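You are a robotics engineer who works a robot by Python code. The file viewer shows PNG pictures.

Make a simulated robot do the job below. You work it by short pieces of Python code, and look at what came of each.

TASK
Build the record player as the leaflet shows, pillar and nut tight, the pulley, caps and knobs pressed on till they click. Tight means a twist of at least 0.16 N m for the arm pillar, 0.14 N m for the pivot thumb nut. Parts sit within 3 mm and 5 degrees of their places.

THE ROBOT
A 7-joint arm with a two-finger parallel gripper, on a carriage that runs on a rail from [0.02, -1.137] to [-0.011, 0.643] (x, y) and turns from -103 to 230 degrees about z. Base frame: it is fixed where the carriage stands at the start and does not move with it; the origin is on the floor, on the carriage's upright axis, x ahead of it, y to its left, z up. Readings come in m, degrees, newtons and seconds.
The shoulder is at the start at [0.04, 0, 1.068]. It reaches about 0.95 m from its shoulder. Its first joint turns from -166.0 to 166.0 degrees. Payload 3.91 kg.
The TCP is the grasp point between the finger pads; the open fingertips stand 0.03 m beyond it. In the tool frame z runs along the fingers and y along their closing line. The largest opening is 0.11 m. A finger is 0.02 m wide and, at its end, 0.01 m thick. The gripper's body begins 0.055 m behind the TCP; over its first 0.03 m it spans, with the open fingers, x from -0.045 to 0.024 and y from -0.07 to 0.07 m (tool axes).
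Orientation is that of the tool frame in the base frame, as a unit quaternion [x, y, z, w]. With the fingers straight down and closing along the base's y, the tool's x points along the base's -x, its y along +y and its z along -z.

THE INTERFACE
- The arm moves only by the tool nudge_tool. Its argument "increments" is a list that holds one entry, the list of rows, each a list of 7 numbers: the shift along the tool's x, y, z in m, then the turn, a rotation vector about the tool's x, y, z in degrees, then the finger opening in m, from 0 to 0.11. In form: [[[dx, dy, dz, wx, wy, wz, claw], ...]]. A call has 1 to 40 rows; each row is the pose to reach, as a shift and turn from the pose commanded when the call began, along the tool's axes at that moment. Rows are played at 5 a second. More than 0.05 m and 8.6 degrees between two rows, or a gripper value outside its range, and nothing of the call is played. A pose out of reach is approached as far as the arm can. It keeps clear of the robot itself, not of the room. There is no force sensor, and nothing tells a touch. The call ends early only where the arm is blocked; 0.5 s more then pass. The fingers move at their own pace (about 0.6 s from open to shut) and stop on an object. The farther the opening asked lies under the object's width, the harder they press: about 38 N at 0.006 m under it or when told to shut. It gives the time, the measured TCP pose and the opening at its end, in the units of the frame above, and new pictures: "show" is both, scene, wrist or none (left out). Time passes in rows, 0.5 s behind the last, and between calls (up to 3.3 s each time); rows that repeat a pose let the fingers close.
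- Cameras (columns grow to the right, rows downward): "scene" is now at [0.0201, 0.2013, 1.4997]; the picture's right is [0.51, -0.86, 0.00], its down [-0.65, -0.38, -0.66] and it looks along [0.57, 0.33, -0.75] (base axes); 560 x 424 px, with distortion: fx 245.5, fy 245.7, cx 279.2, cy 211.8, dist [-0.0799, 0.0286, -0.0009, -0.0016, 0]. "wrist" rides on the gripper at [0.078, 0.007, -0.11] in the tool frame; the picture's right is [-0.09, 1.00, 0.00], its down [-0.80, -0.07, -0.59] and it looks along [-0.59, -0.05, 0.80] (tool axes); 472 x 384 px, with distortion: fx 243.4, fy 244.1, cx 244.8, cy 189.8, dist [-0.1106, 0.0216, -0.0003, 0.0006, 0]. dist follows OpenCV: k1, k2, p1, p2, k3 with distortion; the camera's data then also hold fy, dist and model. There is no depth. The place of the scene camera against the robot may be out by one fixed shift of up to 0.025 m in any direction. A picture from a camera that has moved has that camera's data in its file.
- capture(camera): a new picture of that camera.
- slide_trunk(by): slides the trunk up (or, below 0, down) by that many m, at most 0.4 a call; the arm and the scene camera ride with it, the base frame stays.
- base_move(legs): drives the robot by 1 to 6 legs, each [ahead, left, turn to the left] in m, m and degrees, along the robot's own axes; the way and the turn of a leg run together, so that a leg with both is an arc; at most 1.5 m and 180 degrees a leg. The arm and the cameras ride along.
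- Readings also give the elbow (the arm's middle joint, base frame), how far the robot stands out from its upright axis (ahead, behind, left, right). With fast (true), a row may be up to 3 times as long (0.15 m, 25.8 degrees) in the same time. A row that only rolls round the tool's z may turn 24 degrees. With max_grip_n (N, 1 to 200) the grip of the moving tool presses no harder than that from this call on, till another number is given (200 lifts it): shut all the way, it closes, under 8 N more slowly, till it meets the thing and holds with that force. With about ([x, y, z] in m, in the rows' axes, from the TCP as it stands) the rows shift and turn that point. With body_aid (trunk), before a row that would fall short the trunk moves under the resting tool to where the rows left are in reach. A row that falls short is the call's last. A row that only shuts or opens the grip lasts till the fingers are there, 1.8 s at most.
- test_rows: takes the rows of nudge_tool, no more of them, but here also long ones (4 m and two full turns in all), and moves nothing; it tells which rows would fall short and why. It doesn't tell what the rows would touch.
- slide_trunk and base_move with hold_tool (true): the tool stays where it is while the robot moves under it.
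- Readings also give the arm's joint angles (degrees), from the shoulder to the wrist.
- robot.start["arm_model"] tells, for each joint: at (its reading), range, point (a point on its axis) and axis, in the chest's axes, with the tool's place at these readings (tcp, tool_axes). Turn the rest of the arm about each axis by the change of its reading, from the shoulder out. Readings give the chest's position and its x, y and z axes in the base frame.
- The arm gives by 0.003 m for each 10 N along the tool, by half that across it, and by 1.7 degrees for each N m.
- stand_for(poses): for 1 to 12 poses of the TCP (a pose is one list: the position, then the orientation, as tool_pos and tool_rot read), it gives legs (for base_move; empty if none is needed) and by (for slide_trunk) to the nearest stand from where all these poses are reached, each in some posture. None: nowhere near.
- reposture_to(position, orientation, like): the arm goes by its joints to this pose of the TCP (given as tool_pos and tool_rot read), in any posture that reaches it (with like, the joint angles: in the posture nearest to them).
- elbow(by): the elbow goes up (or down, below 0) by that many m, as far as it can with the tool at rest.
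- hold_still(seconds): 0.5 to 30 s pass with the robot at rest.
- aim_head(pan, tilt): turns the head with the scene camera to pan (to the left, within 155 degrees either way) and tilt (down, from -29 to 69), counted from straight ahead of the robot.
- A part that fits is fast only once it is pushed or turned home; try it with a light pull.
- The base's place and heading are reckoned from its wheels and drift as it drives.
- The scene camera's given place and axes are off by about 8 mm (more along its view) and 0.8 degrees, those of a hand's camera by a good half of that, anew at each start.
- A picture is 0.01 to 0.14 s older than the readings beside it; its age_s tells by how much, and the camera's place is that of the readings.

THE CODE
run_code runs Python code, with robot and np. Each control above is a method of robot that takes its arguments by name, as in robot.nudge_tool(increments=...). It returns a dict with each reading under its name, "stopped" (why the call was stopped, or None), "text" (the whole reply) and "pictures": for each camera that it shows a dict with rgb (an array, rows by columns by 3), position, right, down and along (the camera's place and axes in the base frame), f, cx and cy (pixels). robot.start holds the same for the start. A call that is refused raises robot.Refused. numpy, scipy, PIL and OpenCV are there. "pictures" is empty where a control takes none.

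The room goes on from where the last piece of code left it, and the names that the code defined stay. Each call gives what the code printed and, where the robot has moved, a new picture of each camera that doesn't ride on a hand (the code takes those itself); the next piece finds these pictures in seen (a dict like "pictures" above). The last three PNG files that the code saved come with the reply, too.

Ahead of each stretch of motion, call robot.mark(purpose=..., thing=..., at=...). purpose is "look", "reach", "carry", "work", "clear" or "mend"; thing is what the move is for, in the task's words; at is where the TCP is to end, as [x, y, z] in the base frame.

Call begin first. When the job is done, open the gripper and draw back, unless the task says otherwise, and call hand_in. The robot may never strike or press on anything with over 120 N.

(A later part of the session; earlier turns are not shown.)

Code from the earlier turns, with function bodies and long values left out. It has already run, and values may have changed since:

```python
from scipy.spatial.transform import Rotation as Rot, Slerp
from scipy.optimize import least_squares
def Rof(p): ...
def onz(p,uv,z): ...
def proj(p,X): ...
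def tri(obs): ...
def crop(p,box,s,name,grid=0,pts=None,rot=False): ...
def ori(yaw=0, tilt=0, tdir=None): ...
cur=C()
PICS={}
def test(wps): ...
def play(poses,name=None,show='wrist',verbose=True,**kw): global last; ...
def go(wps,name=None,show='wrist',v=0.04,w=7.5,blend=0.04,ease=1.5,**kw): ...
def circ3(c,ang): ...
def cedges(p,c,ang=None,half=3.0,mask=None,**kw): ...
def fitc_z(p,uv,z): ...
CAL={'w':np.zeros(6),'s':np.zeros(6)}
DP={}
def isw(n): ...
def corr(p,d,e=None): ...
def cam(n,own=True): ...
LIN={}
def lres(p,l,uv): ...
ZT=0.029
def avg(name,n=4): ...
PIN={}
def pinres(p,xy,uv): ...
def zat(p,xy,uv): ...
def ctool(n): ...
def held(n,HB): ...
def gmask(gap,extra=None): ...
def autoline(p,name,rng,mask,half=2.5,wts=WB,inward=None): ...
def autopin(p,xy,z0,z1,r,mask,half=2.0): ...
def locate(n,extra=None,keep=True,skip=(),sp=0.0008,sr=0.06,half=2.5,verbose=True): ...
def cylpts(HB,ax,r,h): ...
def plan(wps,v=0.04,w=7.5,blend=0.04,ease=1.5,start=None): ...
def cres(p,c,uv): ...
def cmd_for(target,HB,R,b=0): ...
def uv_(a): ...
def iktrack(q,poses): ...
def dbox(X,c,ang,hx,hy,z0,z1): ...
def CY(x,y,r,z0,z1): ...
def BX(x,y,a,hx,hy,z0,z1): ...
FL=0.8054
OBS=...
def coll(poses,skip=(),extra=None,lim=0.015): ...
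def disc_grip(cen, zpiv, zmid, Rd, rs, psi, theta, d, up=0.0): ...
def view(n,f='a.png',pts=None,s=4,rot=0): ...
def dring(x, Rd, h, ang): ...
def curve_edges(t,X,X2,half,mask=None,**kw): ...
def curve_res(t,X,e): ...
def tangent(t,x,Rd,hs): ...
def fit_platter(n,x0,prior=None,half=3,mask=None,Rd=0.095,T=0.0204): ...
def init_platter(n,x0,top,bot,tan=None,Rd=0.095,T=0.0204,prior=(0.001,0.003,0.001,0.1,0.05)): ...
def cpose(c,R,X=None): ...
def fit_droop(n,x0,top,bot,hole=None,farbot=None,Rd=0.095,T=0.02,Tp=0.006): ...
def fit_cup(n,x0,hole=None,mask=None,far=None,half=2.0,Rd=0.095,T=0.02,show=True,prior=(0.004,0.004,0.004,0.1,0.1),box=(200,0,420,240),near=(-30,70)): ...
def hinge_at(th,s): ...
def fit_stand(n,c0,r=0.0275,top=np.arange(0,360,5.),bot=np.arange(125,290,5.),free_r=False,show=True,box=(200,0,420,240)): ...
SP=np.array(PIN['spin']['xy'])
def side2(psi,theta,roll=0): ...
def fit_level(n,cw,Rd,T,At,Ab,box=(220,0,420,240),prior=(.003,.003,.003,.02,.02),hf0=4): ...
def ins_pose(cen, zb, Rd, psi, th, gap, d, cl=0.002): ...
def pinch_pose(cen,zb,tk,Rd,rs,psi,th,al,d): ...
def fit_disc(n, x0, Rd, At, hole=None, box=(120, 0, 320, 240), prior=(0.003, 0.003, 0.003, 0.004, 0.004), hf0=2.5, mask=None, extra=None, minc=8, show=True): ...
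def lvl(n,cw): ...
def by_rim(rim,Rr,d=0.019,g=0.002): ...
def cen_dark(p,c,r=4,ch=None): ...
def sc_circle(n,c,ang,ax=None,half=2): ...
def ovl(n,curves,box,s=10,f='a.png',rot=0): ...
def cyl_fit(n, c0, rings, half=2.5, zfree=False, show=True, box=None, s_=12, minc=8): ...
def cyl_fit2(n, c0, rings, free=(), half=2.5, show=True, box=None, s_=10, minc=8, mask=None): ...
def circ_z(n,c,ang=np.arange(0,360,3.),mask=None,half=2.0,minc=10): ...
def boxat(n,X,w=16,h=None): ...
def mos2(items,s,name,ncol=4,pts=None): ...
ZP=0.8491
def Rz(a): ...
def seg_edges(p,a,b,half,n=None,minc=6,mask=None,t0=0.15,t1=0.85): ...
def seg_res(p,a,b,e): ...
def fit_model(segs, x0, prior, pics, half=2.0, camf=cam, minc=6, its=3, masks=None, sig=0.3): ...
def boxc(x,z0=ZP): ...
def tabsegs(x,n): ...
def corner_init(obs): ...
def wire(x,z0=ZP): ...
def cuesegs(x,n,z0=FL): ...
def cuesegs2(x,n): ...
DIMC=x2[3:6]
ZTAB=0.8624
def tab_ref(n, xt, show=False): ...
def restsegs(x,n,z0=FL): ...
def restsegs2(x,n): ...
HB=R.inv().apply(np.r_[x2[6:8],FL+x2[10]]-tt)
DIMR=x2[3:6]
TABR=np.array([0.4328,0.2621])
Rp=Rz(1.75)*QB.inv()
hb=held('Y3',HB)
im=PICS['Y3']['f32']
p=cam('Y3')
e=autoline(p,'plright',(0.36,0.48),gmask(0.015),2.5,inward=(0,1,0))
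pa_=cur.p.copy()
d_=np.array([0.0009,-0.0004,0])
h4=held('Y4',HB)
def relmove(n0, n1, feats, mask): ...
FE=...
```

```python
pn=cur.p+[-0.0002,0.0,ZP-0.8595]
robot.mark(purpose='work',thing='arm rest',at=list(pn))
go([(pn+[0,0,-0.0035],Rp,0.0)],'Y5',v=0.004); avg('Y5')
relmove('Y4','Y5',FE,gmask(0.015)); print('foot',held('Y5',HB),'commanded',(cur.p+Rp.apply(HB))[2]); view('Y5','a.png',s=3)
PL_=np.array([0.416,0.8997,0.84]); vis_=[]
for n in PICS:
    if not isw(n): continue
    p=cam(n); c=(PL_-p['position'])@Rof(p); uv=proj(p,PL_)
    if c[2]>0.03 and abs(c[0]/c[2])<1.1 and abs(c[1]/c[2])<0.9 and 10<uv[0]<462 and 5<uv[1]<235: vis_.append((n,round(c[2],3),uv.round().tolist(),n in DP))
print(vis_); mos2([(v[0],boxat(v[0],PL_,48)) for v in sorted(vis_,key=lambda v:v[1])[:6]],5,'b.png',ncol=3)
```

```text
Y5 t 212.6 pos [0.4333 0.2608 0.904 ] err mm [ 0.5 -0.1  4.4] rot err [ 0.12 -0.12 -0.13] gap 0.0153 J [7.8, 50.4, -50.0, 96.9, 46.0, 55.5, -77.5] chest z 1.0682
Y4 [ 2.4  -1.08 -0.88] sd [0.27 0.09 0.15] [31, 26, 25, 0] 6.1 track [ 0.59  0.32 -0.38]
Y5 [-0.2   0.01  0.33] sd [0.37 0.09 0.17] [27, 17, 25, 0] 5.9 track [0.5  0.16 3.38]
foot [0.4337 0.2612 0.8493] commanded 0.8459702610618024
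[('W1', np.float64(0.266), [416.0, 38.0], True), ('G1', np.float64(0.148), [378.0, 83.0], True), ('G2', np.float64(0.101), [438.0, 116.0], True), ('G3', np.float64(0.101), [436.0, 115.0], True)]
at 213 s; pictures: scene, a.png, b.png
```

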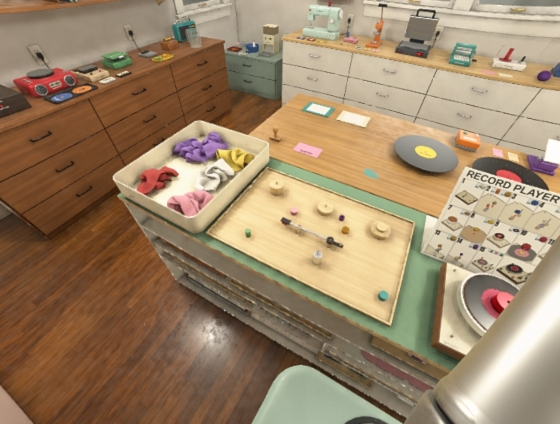

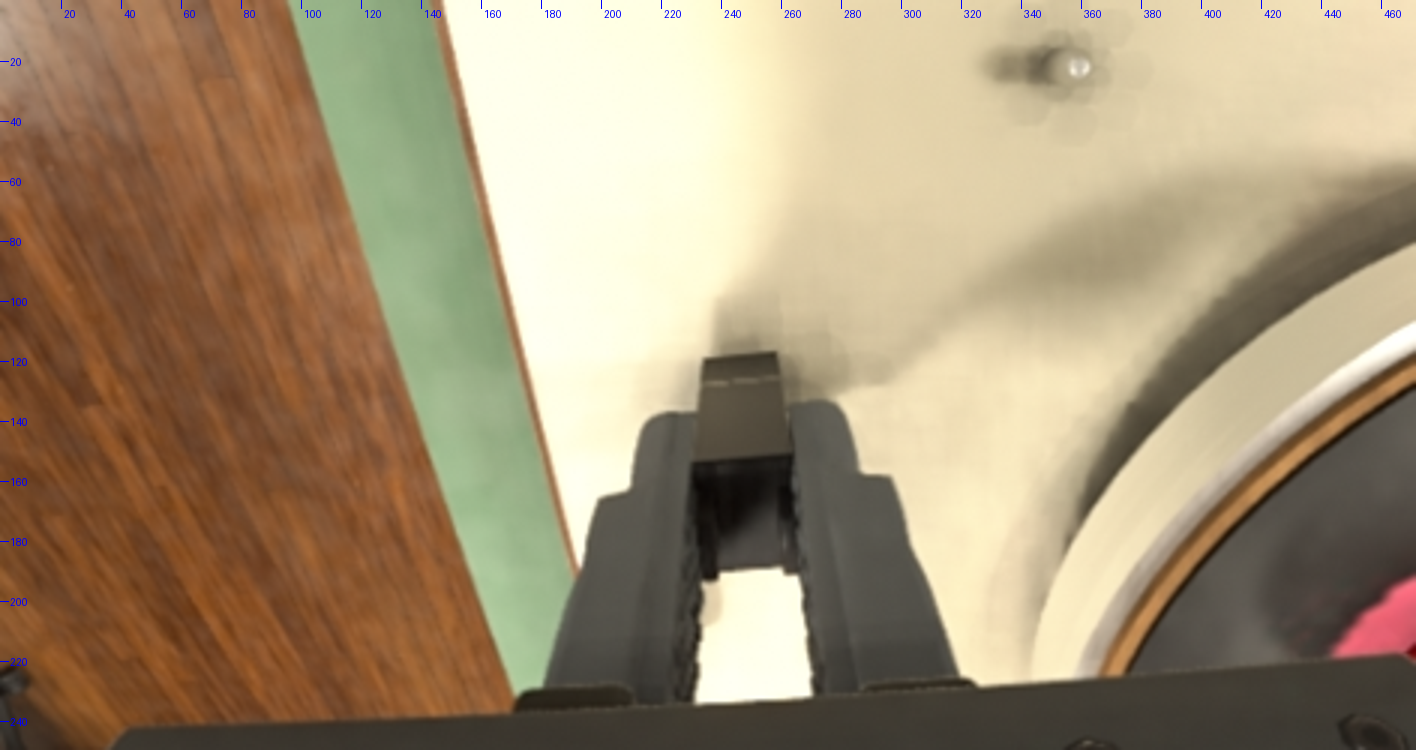

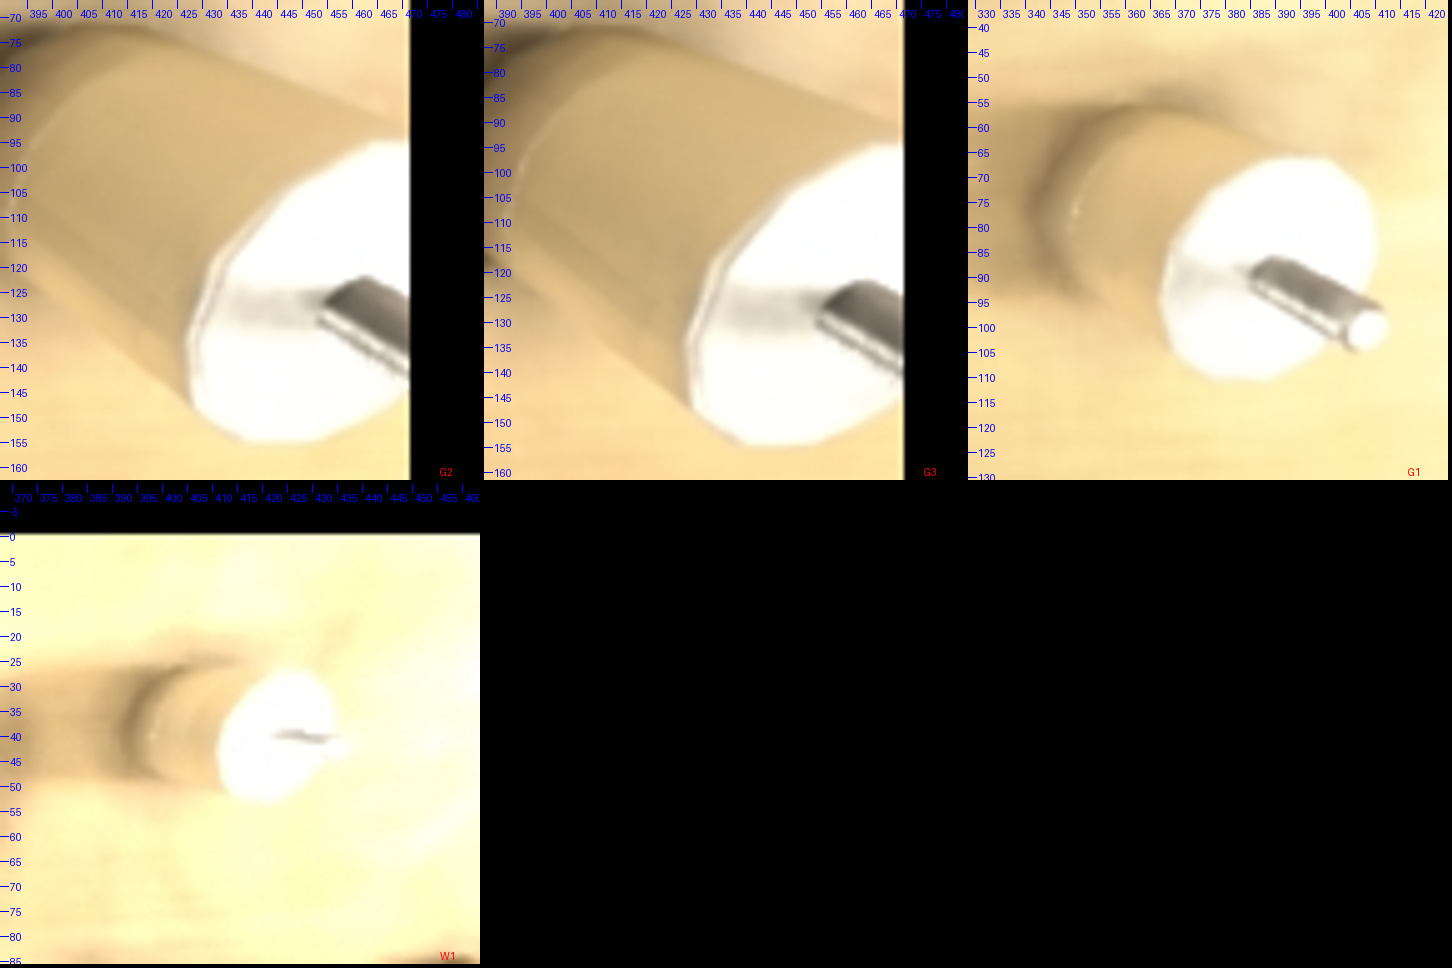

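```python
print([j['range'] for j in robot.start['arm_model']['joints']] if 'joints' in robot.start['arm_model'] else robot.start['arm_model'])
Xb,r_=tri([(cam('T3'),(138.3,180.3)),(cam('T4'),(131.5,199.5)),(cam('M2'),(121.6,220.3)),(cam('M3'),(118.2,230.7)),(cam('G4'),(104.3,181.8)),(cam('L2'),(33.5,5.0))]); print('foot',Xb,r_)
Xt,r_=tri([(cam('T3'),(135.7,188.0)),(cam('T4'),(128.7,208)),(cam('M2'),(119.2,228.8)),(cam('G4'),(98.5,188.3)),(cam('R3'),(319,90.2)),(cam('L2'),(23.5,18.5))]); print('top',Xt,r_)
xy=(Xb[:2]+Xt[:2])/2; PIN['stud']={'xy':xy,'obs':{}}
for n in ['T3','T4','T5','M1','M2','M3','G4','R3','L2']:
    p=cam(n); e=autopin(p,xy,0.851,0.860,0.0025,gmask(PICS[n]['gap']),2.0)
    if e is not None: PIN['stud']['obs'][n]=e
s=least_squares(lambda x:np.concatenate([pinres(cam(n),x,e) for n,e in PIN['stud']['obs'].items()]),xy,x_scale=1e-3,loss='soft_l1',f_scale=0.3); STUD=s.x; PIN['stud']['xy']=STUD
print(STUD,{n:round(float(pinres(cam(n),STUD,e).mean()),2) for n,e in PIN['stud']['obs'].items()})
print('pillar stud foot',tri([(cam('G1'),(388.7,90)),(cam('G2'),(459,127)),(cam('W1'),(423.5,40))]),'tip',tri([(cam('G1'),(407.8,100.5)),(cam('W1'),(435,42))]))
pv=np.array([(367,86),(374.5,74),(387,66.5),(398.5,66.5),(407,73.5),(409.6,84),(386,110.5),(375.5,109.5),(368.5,104),(366.3,95)])
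X=onz(cam('G1'),pv,0.853); print(np.round(np.c_[np.linalg.norm(X[:,:2]-X[:,:2].mean(0),axis=1)*1e3,np.degrees(np.arctan2(*(X[:,:2]-[0.416,0.8997]).T[::-1]))],1), fitc_z(cam('G1'),pv,0.853))
```

```text
{'at': [-8.1, 9.95, 1.13, 112.96, -0.23, 57.08, 9.34], 'range': [[-164.0, 164.0], [-84.0, 118.0], [-147.0, 147.0], [2.0, 147.0], [-164.0, 164.0], [-115.0, 115.0], [-172.0, 172.0]], 'point': [[0.04, 0.0, -0.16], [0.04, 0.0, 0.0], [0.0595, 0.0028, 0.1123], [0.1417, 0.0152, 0.3678], [0.2575, 0.0341, 0.3369], [0.4602, 0.0675, 0.2039], [0.4603, 0.0675, 0.1339]], 'axis': [[0.0, 0.0, -1.0], [-0.141, 0.99, 0.0], [0.171, 0.0244, 0.985], [-0.1602, 0.9871, 0.0034], [0.8284, 0.1363, -0.5433], [-0.1623, 0.9867, 0.0001], [0.0001, 0.0001, -1.0]], 'slides': [False, False, False, False, False, False, False], 'tcp': [0.4603, 0.0675, -0.0011], 'tool_axes': [[-1.0, 0.0, -0.0001], [0.0, 1.0, 0.0001], [0.0001, 0.0001, -1.0]]}
foot [0.547  0.2659 0.8501] [array([-0.4,  0.2]), array([0.2, 0.8]), array([ 0.6, -0.4]), array([ 0.5, -0.4]), array([-0.3, -0.1]), array([-1.1, -0.5])]
top [0.5486 0.2643 0.8604] [array([-0.7,  0. ]), array([-0.1,  0.8]), array([-0.1, -0.4]), array([0.3, 0.4]), array([ 0. , -0.1]), array([ 1.3, -1.1])]
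[0.5481 0.2646] {'T3': 0.17, 'T4': -0.55, 'M1': 0.0, 'M2': 0.04, 'R3': 0.24, 'L2': -0.14}
pillar stud foot (array([0.417 , 0.902 , 0.8512]), [array([ 0.4, -0.8]), array([0.1, 0.7]), array([-0.3,  0.2])]) tip (array([0.4167, 0.9005, 0.8748]), [array([0.1, 0. ]), array([-0.1, -0. ])])
[[  10.8  -98.4]
 [  10.8 -131.6]
 [  11.9 -166.6]
 [  13.3  162.1]
 [  14.7  129.2]
 [  15.9   99.3]
 [  15.1    9.5]
 [  13.7  -20.6]
 [  12.5  -48. ]
 [  11.   -74.6]] [0.4164 0.9    0.853  0.0134]
at 213 s; pictures: none, as the robot has not moved
```

```python
OBS['rest']=CY(*TABR,0.014,0.84,0.903); del OBS['tabr']; OBS['stud']=CY(*STUD,0.003,0.84,0.862)
PIL=np.array([0.4166,0.9003]); Ra=ori(88); pc=np.r_[PIL,0.868+ZT]
ps=[(pn,Rp,0.032),(pn,Rp,0.032)]
wps=[(pn+[0,0.001,0.05],Rp,0.032,0.03),((0.425,0.36,0.99),ori(12),0.046),((0.415,0.62,0.99),ori(52),0.046),(pc+[0,-0.03,0.055],Ra,0.046),(pc,Ra,0.046,0.02)]
ps+=plan(wps,v=0.047,w=8,blend=0.03,start=ps[-1]); cl=coll(ps[5:],skip=('table',),lim=0.025); print(len(ps),cl); test(wps); print(iktrack(last['joint angles'],ps)[-1].round(0))
assert min(cl.values())>8
robot.mark(purpose='reach',thing='arm pillar',at=list(pc))
play(ps,'Z1'); avg('Z1'); view('Z1','a.png',s=3); crop(PICS['Z1'],(205,90,295,190),10,'b.png',grid=10)
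```

```text
22 {'fing-pillar': 13.6, 'fing-pstud': 18.4}
every row is in reach
[-61.  36. -33. 112.  30.  40. -78.]
Z1 t 217.5 pos [0.4166 0.9005 0.8989] err mm [0.  0.2 1.9] rot err [-0.08  0.08 -0.11] gap 0.0462 J [-61.1, 35.8, -31.9, 112.2, 28.5, 40.1, -76.6] chest z 1.0675
at 217 s; pictures: scene, a.png, b.png
```

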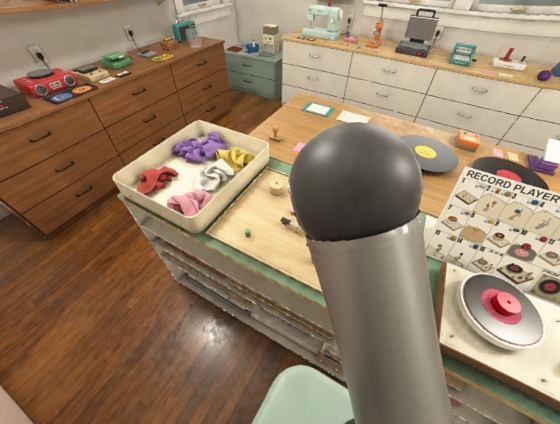

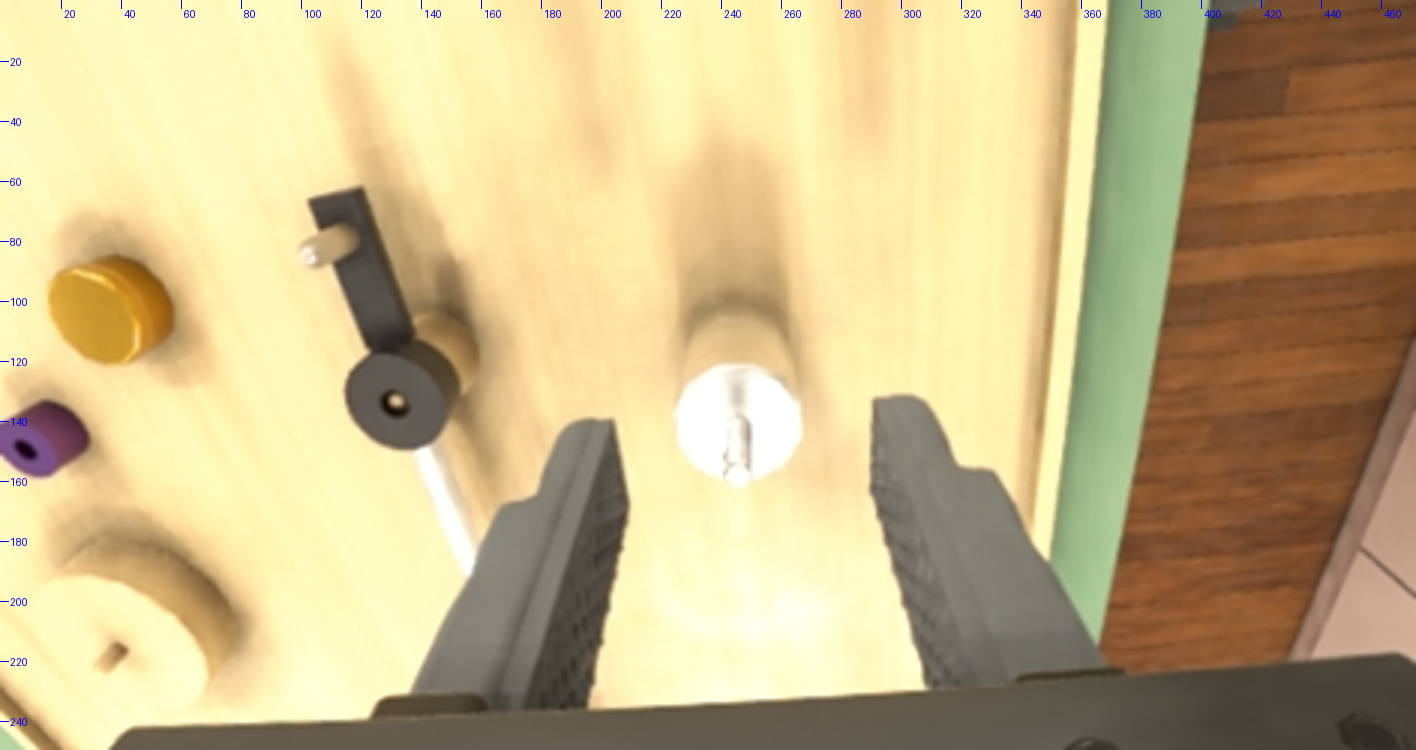

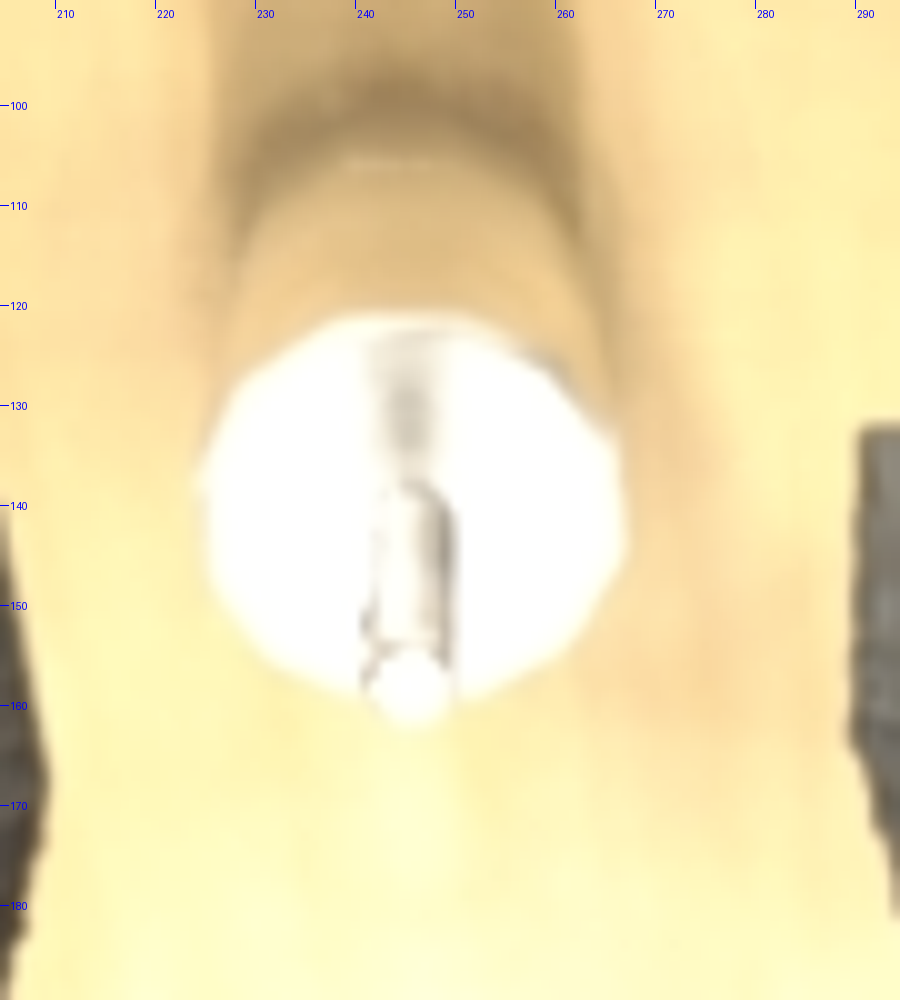

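```python
def gon(c,r,ph,z,N=12): a=np.radians(ph+np.arange(N+1)*360/N); return np.c_[c[0]+r*np.cos(a),c[1]+r*np.sin(a),np.full(N+1,z)]
def pilsegs(x,n):
    c=x[:2] if n=='Z1' else x[5:7]; V=gon(c,x[3],x[2],x[4]); S_=[(V[i],V[i+1]) for i in range(12)]
    if n=='Z1': S_=[S_[i] for i in range(12) if i!=2]
    if n=='G1': S_=[S_[i] for i in range(12) if i not in(0,1,2)]
    return S_
xp,E=fit_model(pilsegs,[0.4166,0.9008,13,0.0135,0.852,0.4166,0.9003],np.array([.003,.003,6,.001,.003,.001,.001]),['Z1','G1'],half=2.2)
p=cam('Z1'); print('foot seam z',zat(p,xp[:2]+0.013*uv_(-92)[:2],np.array([[243.,105.7]])),'foot',zat(p,xp[:2]+0.013*uv_(-92)[:2],np.array([[243.,99.5]])),'stud top',zat(p,xp[:2],np.array([[245.8,158.3]])))
crop(p,(205,90,295,190),10,'b.png',grid=10,pts=np.vstack([proj(p,gon(xp[:2],xp[3],xp[2],xp[4])),proj(p,gon(xp[:2],xp[3],xp[2],FL))]))
```

```text
fit [ 0.4183  0.9014 12.2627  0.0136  0.8536  0.4164  0.9004] 
 sd [0.0001 0.0007 1.068  0.0001 0.0014 0.0004 0.0008] cost 19.5
{'Z1': [0.1, 0.1, 0.1, 0.2, 0.1, -0.8, 0.0, 0.3, 0.2, 0.1, -0.5], 'G1': [-0.2, 0.0, -0.0, -0.1, -0.2, 0.1, -0.0, 0.0, -0.3]}
foot seam z 0.8230332221568283 foot 0.807614571280887 stud top 0.8754553130637903
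at 217 s; pictures: b.png
```

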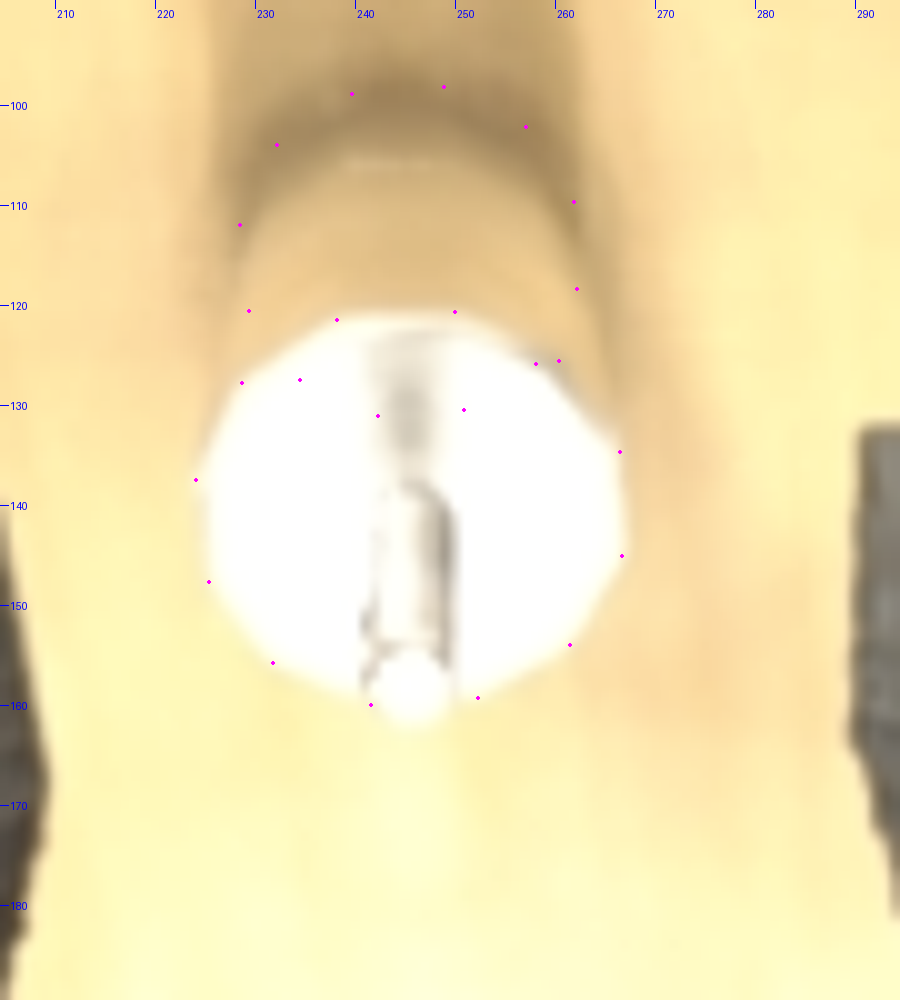

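```python
tt,R=ctool('Z1'); pg=cur.p+(np.r_[0.4180,0.9016,0.8245]-(tt+R.apply([0,0,ZT]))); Ra=ori(87.4)
robot.mark(purpose='reach',thing='arm pillar',at=list(pg))
play(plan([(pg,Ra,0.046)],v=0.012)+[(pg,Ra,0.0)],'Z2'); avg('Z2')
p=cam('Z2'); crop(p,(205,105,295,210),9,'b.png',grid=10,pts=np.vstack([proj(p,gon(xp[:2],xp[3],xp[2],xp[4])),proj(p,gon(xp[:2],xp[3],xp[2],FL))]))
```

```text
Z2 t 219.5 pos [0.4167 0.9009 0.8533] err mm [-1.1 -0.3  0. ] rot err [-0.08  0.08  0.01] gap 0.0265 J [-57.8, 40.5, -27.7, 112.1, 31.5, 35.1, -78.5] chest z 1.0674
at 220 s; pictures: scene, b.png
```

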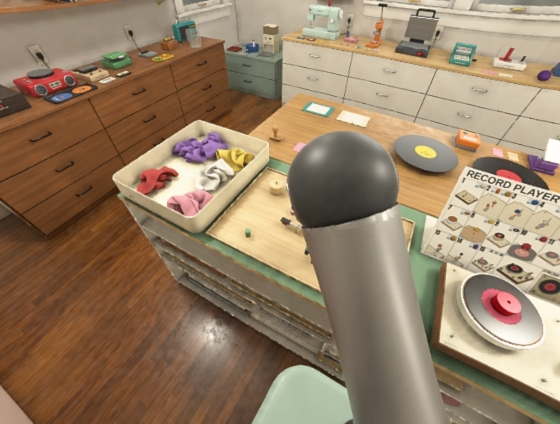

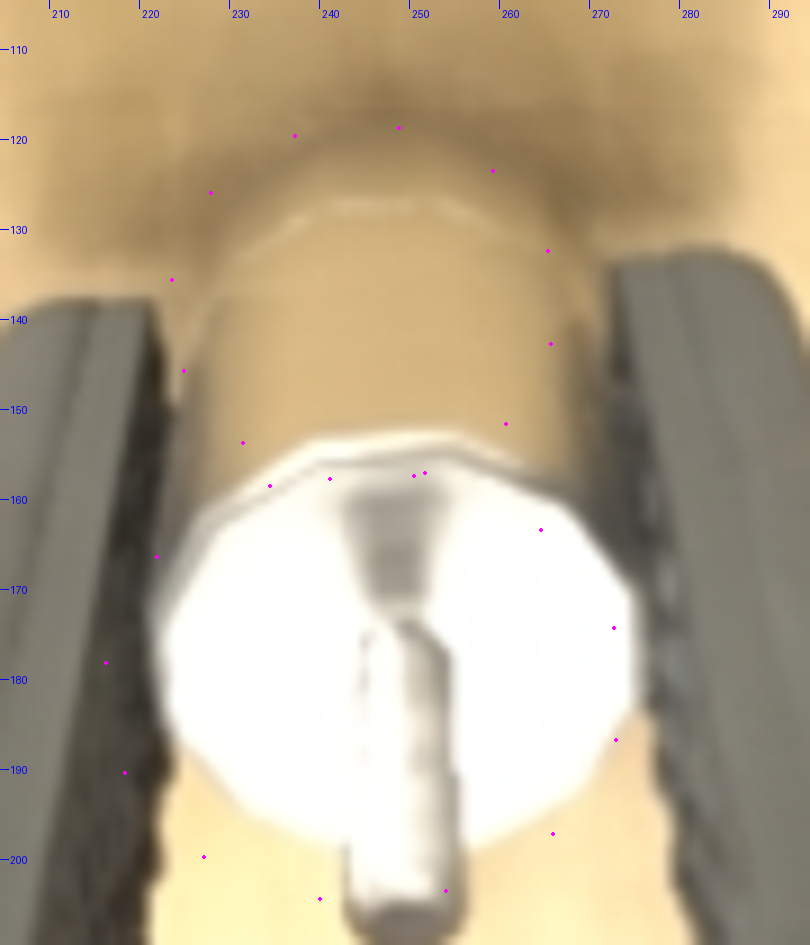

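```python
def pilsegs2(x,n):
    # x: x1,y1,ph,Rb,H,ch,x2,y2,ph2,dz1,dz2
    c,ph,dz=(x[:2],x[2],x[9]) if n=='Z1' else (x[6:8],x[8],x[10]); zt=FL+dz+x[4]
    T_=gon(c,x[3]-x[5],ph,zt); C_=gon(c,x[3],ph,zt-x[5]); F_=gon(c,x[3],ph,FL+dz)
    far=[0,1,3,4] ; near=[7,8,9]
    S_=[(T_[i],T_[i+1]) for i in far]+[(C_[i],C_[i+1]) for i in near]
    if n=='Z2': S_+=[(T_[i],T_[i+1]) for i in (5,11)]
    return S_
xq,E=fit_model(pilsegs2,[0.4183,0.9018,12.3,0.0139,0.047,0.001,0.4162,0.8997,12.3,0,0],np.array([.003,.003,3,.0001,.003,.0004,.003,.003,3,.0006,.0006]),['Z1','Z2'],half=1.8,minc=10)
p=cam('Z2'); crop(p,(205,105,295,210),9,'b.png',grid=10,pts=np.vstack([e for e in E['Z2'] if len(e)]+[proj(p,gon(xq[6:8],xq[3],xq[8],FL+xq[10])[6:12])]))
im=PICS['Z2']['f32']; print(np.round(im[112:130,243:251].mean(1).sum(1)/3))
tt,R=ctool('Z2'); HB=R.inv().apply(np.r_[xq[6:8],FL+xq[10]]-tt); print(HB*1e3,R.inv().apply([0,0,1.]))
```

```text
fit [ 0.4184  0.9021 11.7509  0.0139  0.0461  0.0005  0.4166  0.9024 14.6823  0.0014 -0.0027] 
 sd [0.0001 0.0005 1.4882 0.0001 0.002  0.0001 0.0001 0.0006 1.3491 0.0019 0.0019] cost 30.3
{'Z1': [0.1, -0.1, -0.0, 0.2, -0.1, 0.1, 0.0], 'Z2': [-0.4, -0.1, 0.3, -0.1, -0.8, 0.5, -0.0, -0.0, 0.1]}
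[135. 129. 125. 121. 121. 115. 117. 119. 122. 126. 132. 137. 142. 147. 156. 172. 171. 166.]
[-1.5514 -0.1842 49.0344] [ 0.0034  0.0012 -1.    ]
at 220 s; pictures: b.png
```

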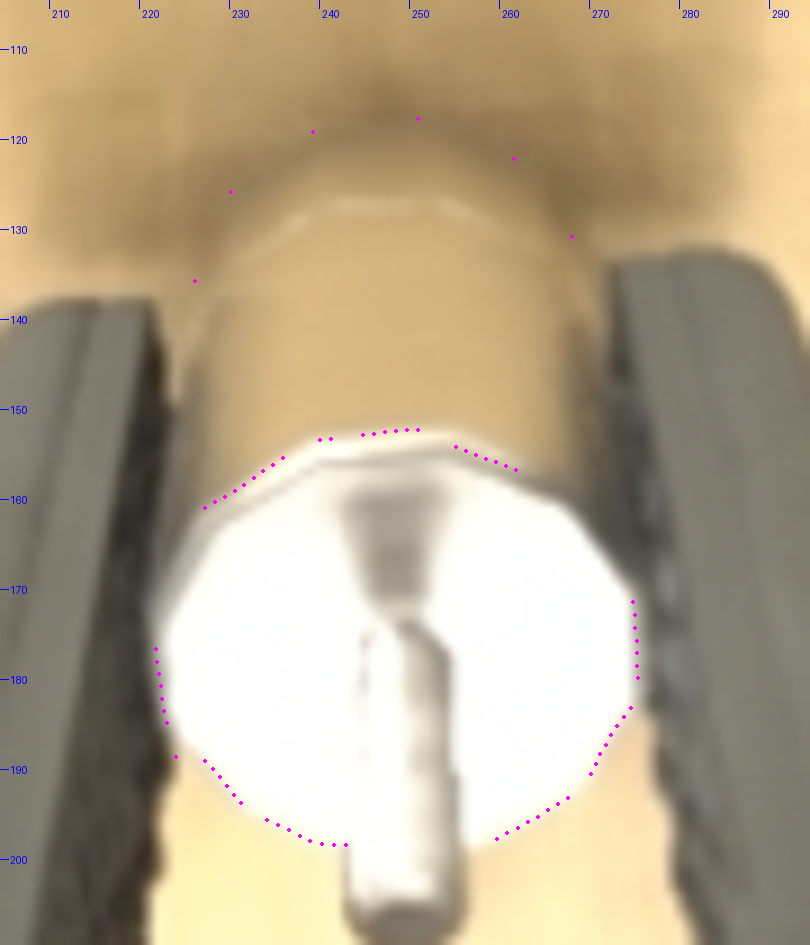

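```python
p=cam('Z2'); tt,R=ctool('Z2'); print(tt)
T=lambda X:np.round(R.inv().apply(X-tt)*1e3,2)
for v in (117.0,118.0): print('foot edge',T(onz(p,np.array([245.,v]),FL))-[13.5,0,0])
for H_ in (0.045,0.046,0.047,0.048):
    a=T(onz(p,np.array([246.7,155.7]),FL+H_)); b=T(onz(p,np.array([249.8,198.8]),FL+H_)); c_=T(onz(p,np.array([246.5,153.0]),FL+H_-0.0008)); l=T(onz(p,np.array([222.6,180]),FL+H_)); r_=T(onz(p,np.array([274.8,177]),FL+H_))
    print(H_,'centre',(a+b)/2,'len',a[0]-b[0],'width',r_[1]-l[1],'chamfer foot',c_[0]-13.5)
p1=cam('Z1')
for H_ in (0.045,0.046,0.047,0.048):
    a=onz(p1,np.array([244,123.3]),FL+H_); b=onz(p1,np.array([246.3,159.7]),FL+H_); print(H_,(a+b)/2,T((a+b)/2))
print('Z1 foot',T(onz(p1,np.array([244,98.8]),FL))-[13.5,0,0])
```

```text
[0.4164 0.901  0.8517]
foot edge [ 0.27 -0.62 46.38]
foot edge [-0.35 -0.67 46.37]
0.045 centre [-0.535 -0.225  1.33 ] len 24.85 width 25.2 chamfer foot -0.6600000000000001
0.046 centre [ 0.135 -0.18   0.33 ] len 24.59 width 24.939999999999998 chamfer foot -0.13000000000000078
0.047 centre [ 0.805 -0.14  -0.67 ] len 24.33 width 24.689999999999998 chamfer foot 0.39000000000000057
0.048 centre [ 1.48  -0.105 -1.665] len 24.08 width 24.43 chamfer foot 0.9199999999999999
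0.045 [0.4188 0.9036 0.8504] [-2.65 -2.28  1.32]
0.046 [0.4188 0.9031 0.8514] [-2.18 -2.25  0.32]
0.047 [0.4187 0.9027 0.8524] [-1.71 -2.22 -0.68]
0.048 [0.4187 0.9022 0.8534] [-1.23 -2.18 -1.68]
Z1 foot [-1.19 -2.12 46.37]
at 220 s; pictures: none, as the robot has not moved
```

```python
HB=np.array([-0.0001,-0.00015,0.0466]); QB=Rot.from_rotvec(np.radians([0.0,-0.1,0]))
Rp=ori(87.4); ZST=0.861; pS=cmd_for(np.r_[STUD,ZST+0.015],HB,Rp)+[-0.0003,-0.0004,0.0005]
wps=[(cur.p+[0,-0.003,0.07],Ra,0.0,0.025),((0.45,0.68,1.005),ori(87.4),0.0),((0.54,0.33,1.005),Rp,0.0),(pS+[0,0.004,0.03],Rp,0.0,0.035),(pS,Rp,0.0,0.015)]
ps=plan(wps,v=0.047,w=8,blend=0.04); cl=coll(ps[1:],skip=('pillar','pstud','floor','table'),extra=cylpts(HB,np.array([0,0,-1.]),0.014,0.047),lim=0.025); print(len(ps),cl); test(wps)
tw=[(pS+[0,0,-0.026],ori(87.4-a),0.027) for a in np.arange(0,361,15)]
Q_=iktrack(last['joint angles'],ps+tw); print(Q_[len(ps)-1].round(0)); print(Q_[len(ps)::3].round(0)); print(coll(tw,skip=('pillar','pstud','stud'),lim=0.03))
assert min(cl.values())>8
```

```text
21 {'held-stud': 17.9}
every row is in reach
[  14.   54.  -36.   74.   33.   62. -142.]
[[  15.   56.  -35.   75.   34.   60. -143.]
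 [  10.   59.  -44.   75.   42.   63. -102.]
 [   7.   62.  -52.   75.   49.   66.  -61.]
 [   4.   66.  -59.   75.   56.   70.  -19.]
 [   2.   69.  -65.   75.   62.   73.   24.]
 [   1.   72.  -70.   75.   67.   76.   68.]
 [  -0.   75.  -74.   75.   71.   79.  112.]
 [  -1.   77.  -77.   75.   74.   82.  156.]
 [  -1.   79.  -80.   75.   77.   84.  200.]]
{'fing-plinth': 19.0, 'fing-cue': 22.5}
at 220 s; pictures: scene
```

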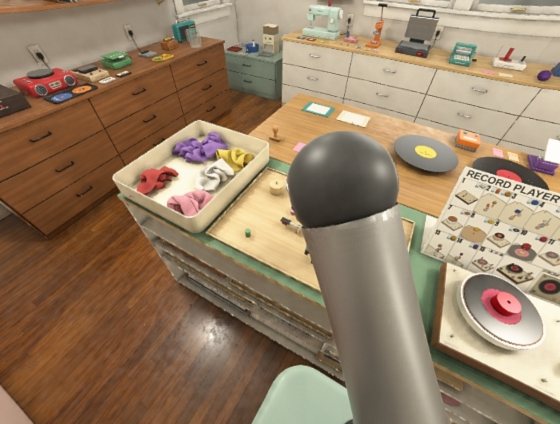

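```python
Y0=105; Rp=ori(Y0); pS=cmd_for(np.r_[STUD,ZST+0.016],HB,Rp)+[-0.0003,-0.0004,0.0005]
wps=[(cur.p+[0,-0.003,0.07],Ra,0.0,0.025),((0.45,0.68,1.005),ori(94),0.0),((0.54,0.33,1.005),Rp,0.0),(pS+[0,0.004,0.03],Rp,0.0,0.035),(pS,Rp,0.0,0.015)]
ps=plan(wps,v=0.047,w=8,blend=0.04); test(wps)
robot.mark(purpose='carry',thing='arm pillar',at=list(pS))
play(ps,'Z3'); avg('Z3'); view('Z3','a.png',s=3); p=cam('Z3'); hb=held('Z3',HB); print(hb)
crop(p,(215,90,280,135),16,'b.png',grid=5,pts=np.vstack([proj(p,circ3([*STUD,ZP,0.0025],np.arange(0,360,30.))),proj(p,circ3([*STUD,ZST,0.0025],np.arange(0,360,30.))),proj(p,gon(hb[:2],0.0139,Y0+15,hb[2]))]))
```

```text
every row is in reach
Z3 t 224.2 pos [0.5486 0.2655 0.9222] err mm [ 0.9  1.5 -1.9] rot err [-0.02  0.16 -0.21] gap 0.0265 J [15.4, 53.1, -33.9, 74.2, 30.4, 61.8, -158.2] chest z 1.0675
[0.5465 0.2648 0.8757]
at 224 s; pictures: scene, a.png, b.png
```

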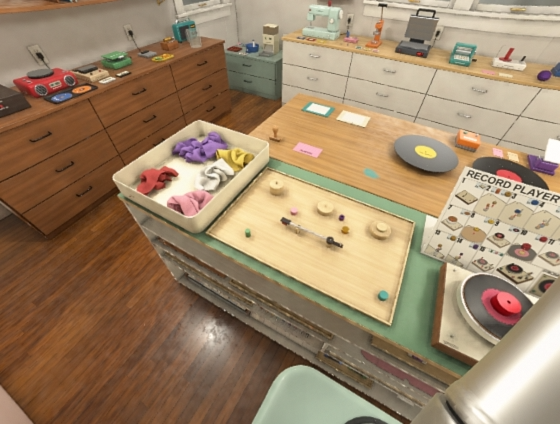

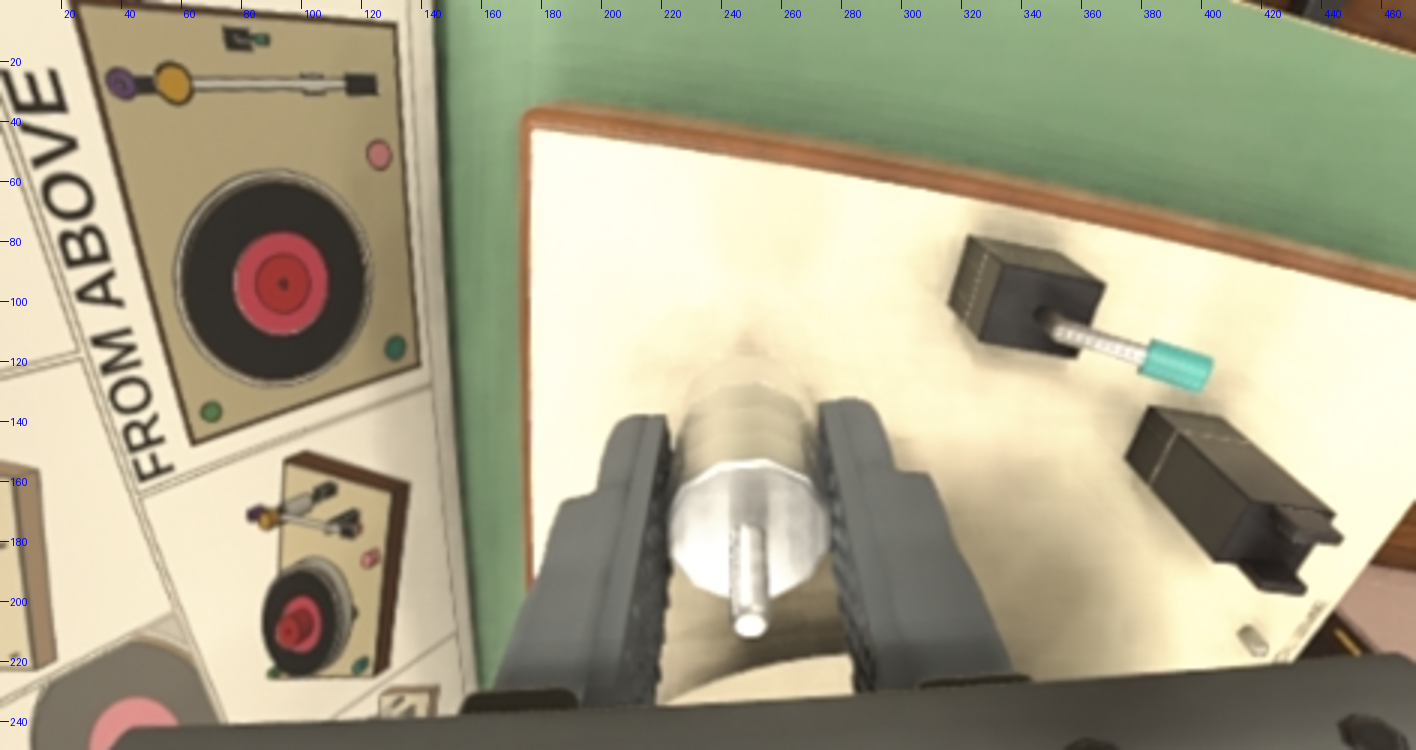

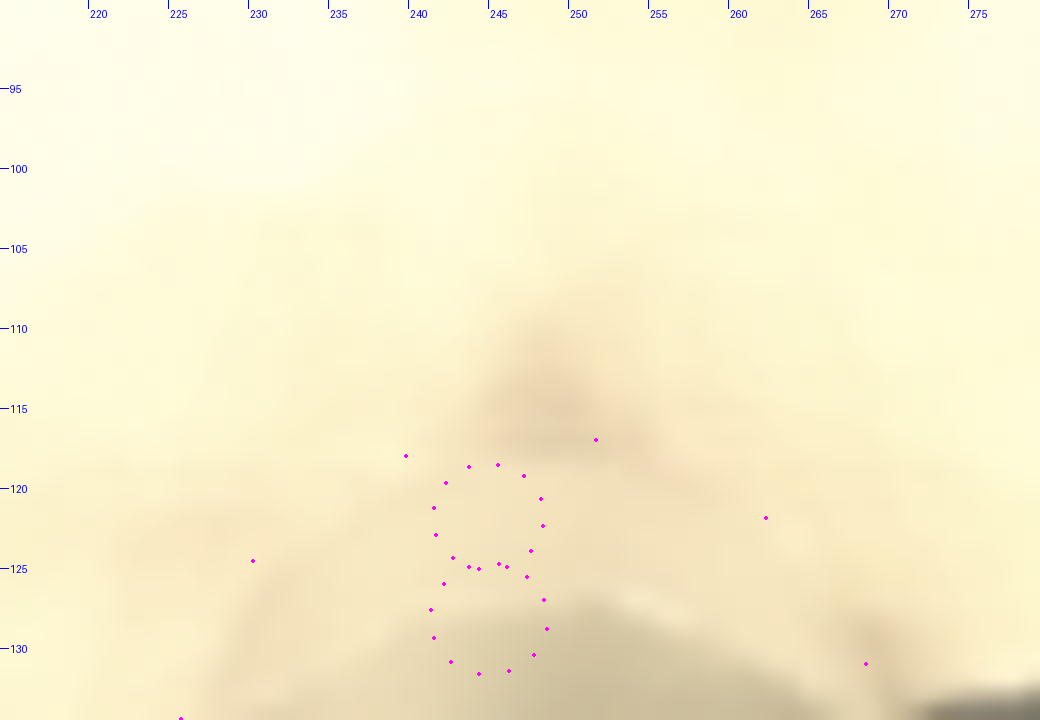

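```python
ACT=dict(lines={'plright':((0.42,0.60),(0,1,0)),'plback':((0.215,0.30),(-1,0,0)),'plfront':((0.25,0.33),(1,0,0))},pins={'vol':(0.851,0.858)},circ={})
HX=[cylpts(HB,np.array([0,0,-1.]),0.014,0.047)]
O=locate('Z3',HX,keep=False,half=3.0,sp=0.001); p=cam('Z3'); hb=held('Z3',HB); print(hb,(hb[:2]-STUD)*1e3)
def blk(x,n):
    c=boxc(np.r_[x[:3],DIMC]); r=boxc(np.r_[x[3:6],DIMR])
    return [(c(1,-1,0),c(1,1,0)),(c(1,1,0),c(1,1,1)),(c(1,1,1),c(-1,1,1)),(c(-1,-1,0),c(-1,-1,1)),(c(1,-1,0),c(-1,-1,0)),(r(1,-1,0),r(1,1,0)),(r(1,1,0),r(1,1,1)),(r(-1,-1,0),r(-1,-1,1)),(r(1,-1,0),r(-1,-1,0))]
xb,E=fit_model(blk,[0.4937,0.2325,1.75,0.433,0.262,1.75],np.array([.003,.003,3]*2),['Z3'],half=2.5,minc=12)
crop(p,(300,60,460,230),6,'a.png',grid=10,pts=np.vstack([e for e in E['Z3'] if len(e)]+[e for t_,k,e in O]))
DP['Y3']=np.zeros(6); q=cam('Y3'); crop(q,(243,218,268,240),30,'b.png',grid=5,pts=proj(q,np.array([[0.548,0.2646-0.0012,z] for z in(0.849,0.855,0.861)])))
```

```text
locate Z3 [ 1.63 -0.11 -0.36] [-0.   -0.01 -0.01] sd [0.15 0.11 0.22] {'dp': (6, 2.8), 'plright': (45, 0.5), 'plback': (18, 0.8), 'plfront': (12, 0.2)} track [ 0.41  0.49 -2.18]
[0.5481 0.2647 0.8753] [0.015  0.1144]
fit [0.4938 0.2323 0.9976 0.4334 0.2614 1.6779] 
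 sd [0.0001 0.0001 0.6263 0.0002 0.0001 0.8042] cost 2.7
{'Z3': [0.0, -0.1, 0.1, 0.1, -0.1, -0.1, 0.0, 0.1, -0.1]}
at 224 s; pictures: a.png, b.png
```

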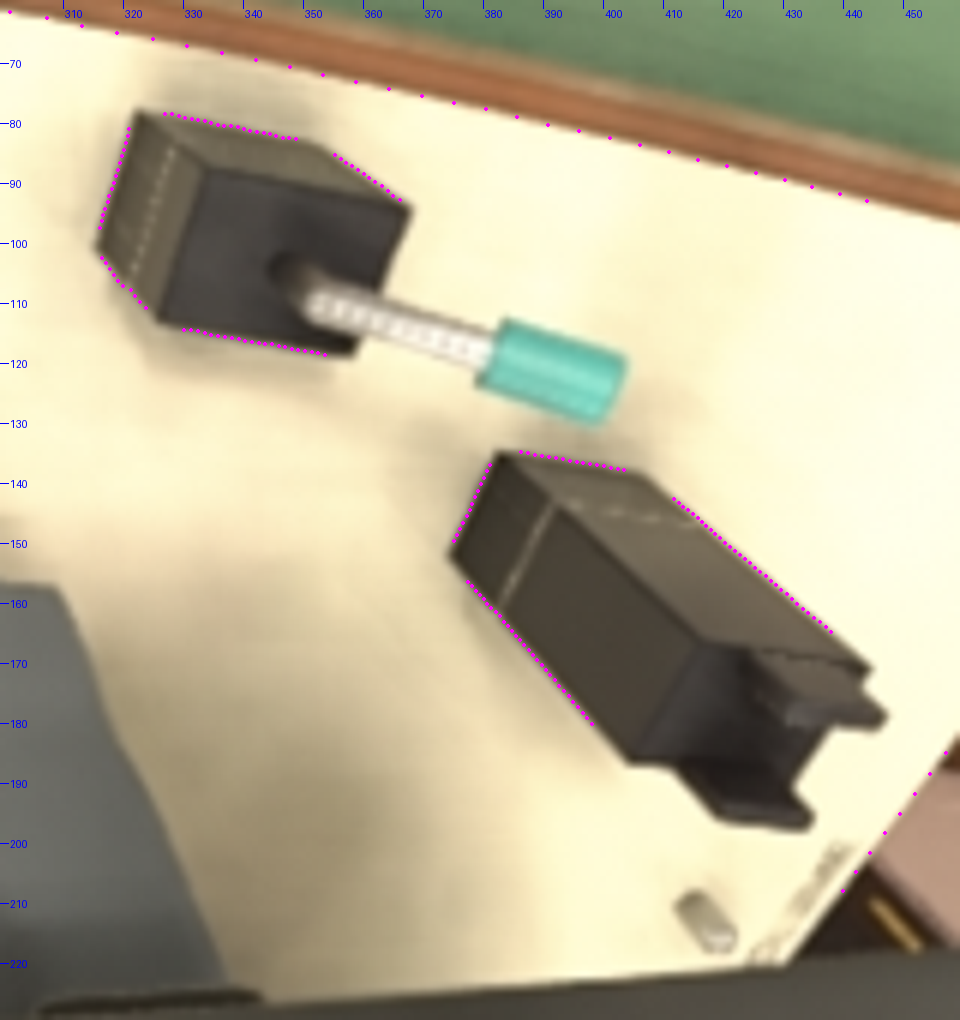

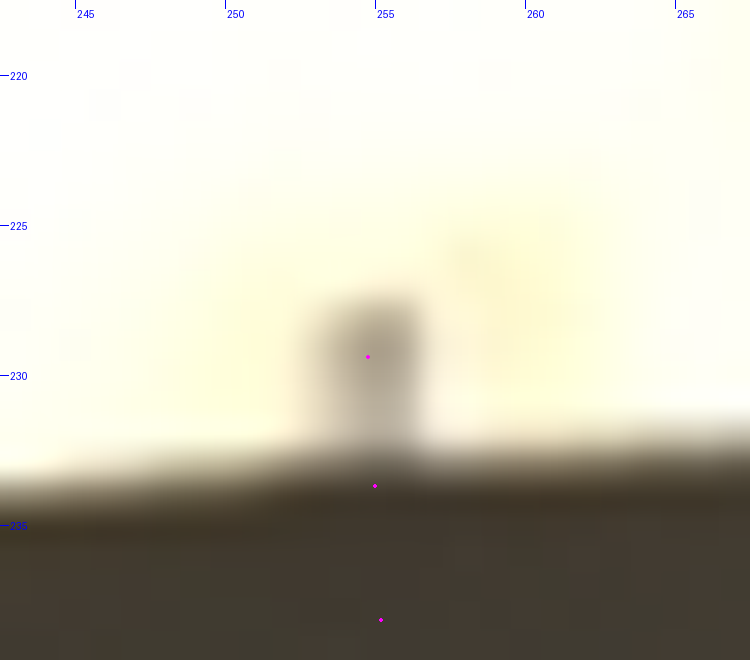

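```python
STUD=np.array([0.5481,0.2648]); pa_=cur.p.copy(); hb3=hb.copy()
robot.mark(purpose='carry',thing='arm pillar',at=list(pa_+[0,0,0.852-hb[2]]))
go([(pa_+[0,0.0001,-0.008],Rp,0.0,0.005),(pa_+[0,0.0001,0.8555-hb[2]],Rp,0.0,0.003)],'Z4',blend=0.002); avg('Z4')
O=locate('Z4',HX,keep=False,half=3.0,sp=0.001); hb=held('Z4',HB); print(hb,(hb[:2]-STUD)*1e3)
mos2([('Z3',(210,105,290,220)),('Z4',(210,105,290,220))],7,'a.png',ncol=2)
```

```text
Z4 t 225.9 pos [0.5472 0.2653 0.9038] err mm [-0.5  1.2 -0.5] rot err [-0.02  0.16 -0.21] gap 0.0265 J [15.8, 54.4, -33.0, 74.6, 30.8, 60.0, -158.4] chest z 1.0674
locate Z4 [ 0.89 -0.11  0.16] [-0. -0.  0.] sd [0.28 0.16 1.  ] {'dp': (6, 0.8), 'plright': (45, 0.3), 'plback': (18, 1.1)} track [0.31 0.42 0.36]
[0.5481 0.2647 0.858 ] [ 0.0193 -0.088 ]
at 226 s; pictures: scene, a.png
```

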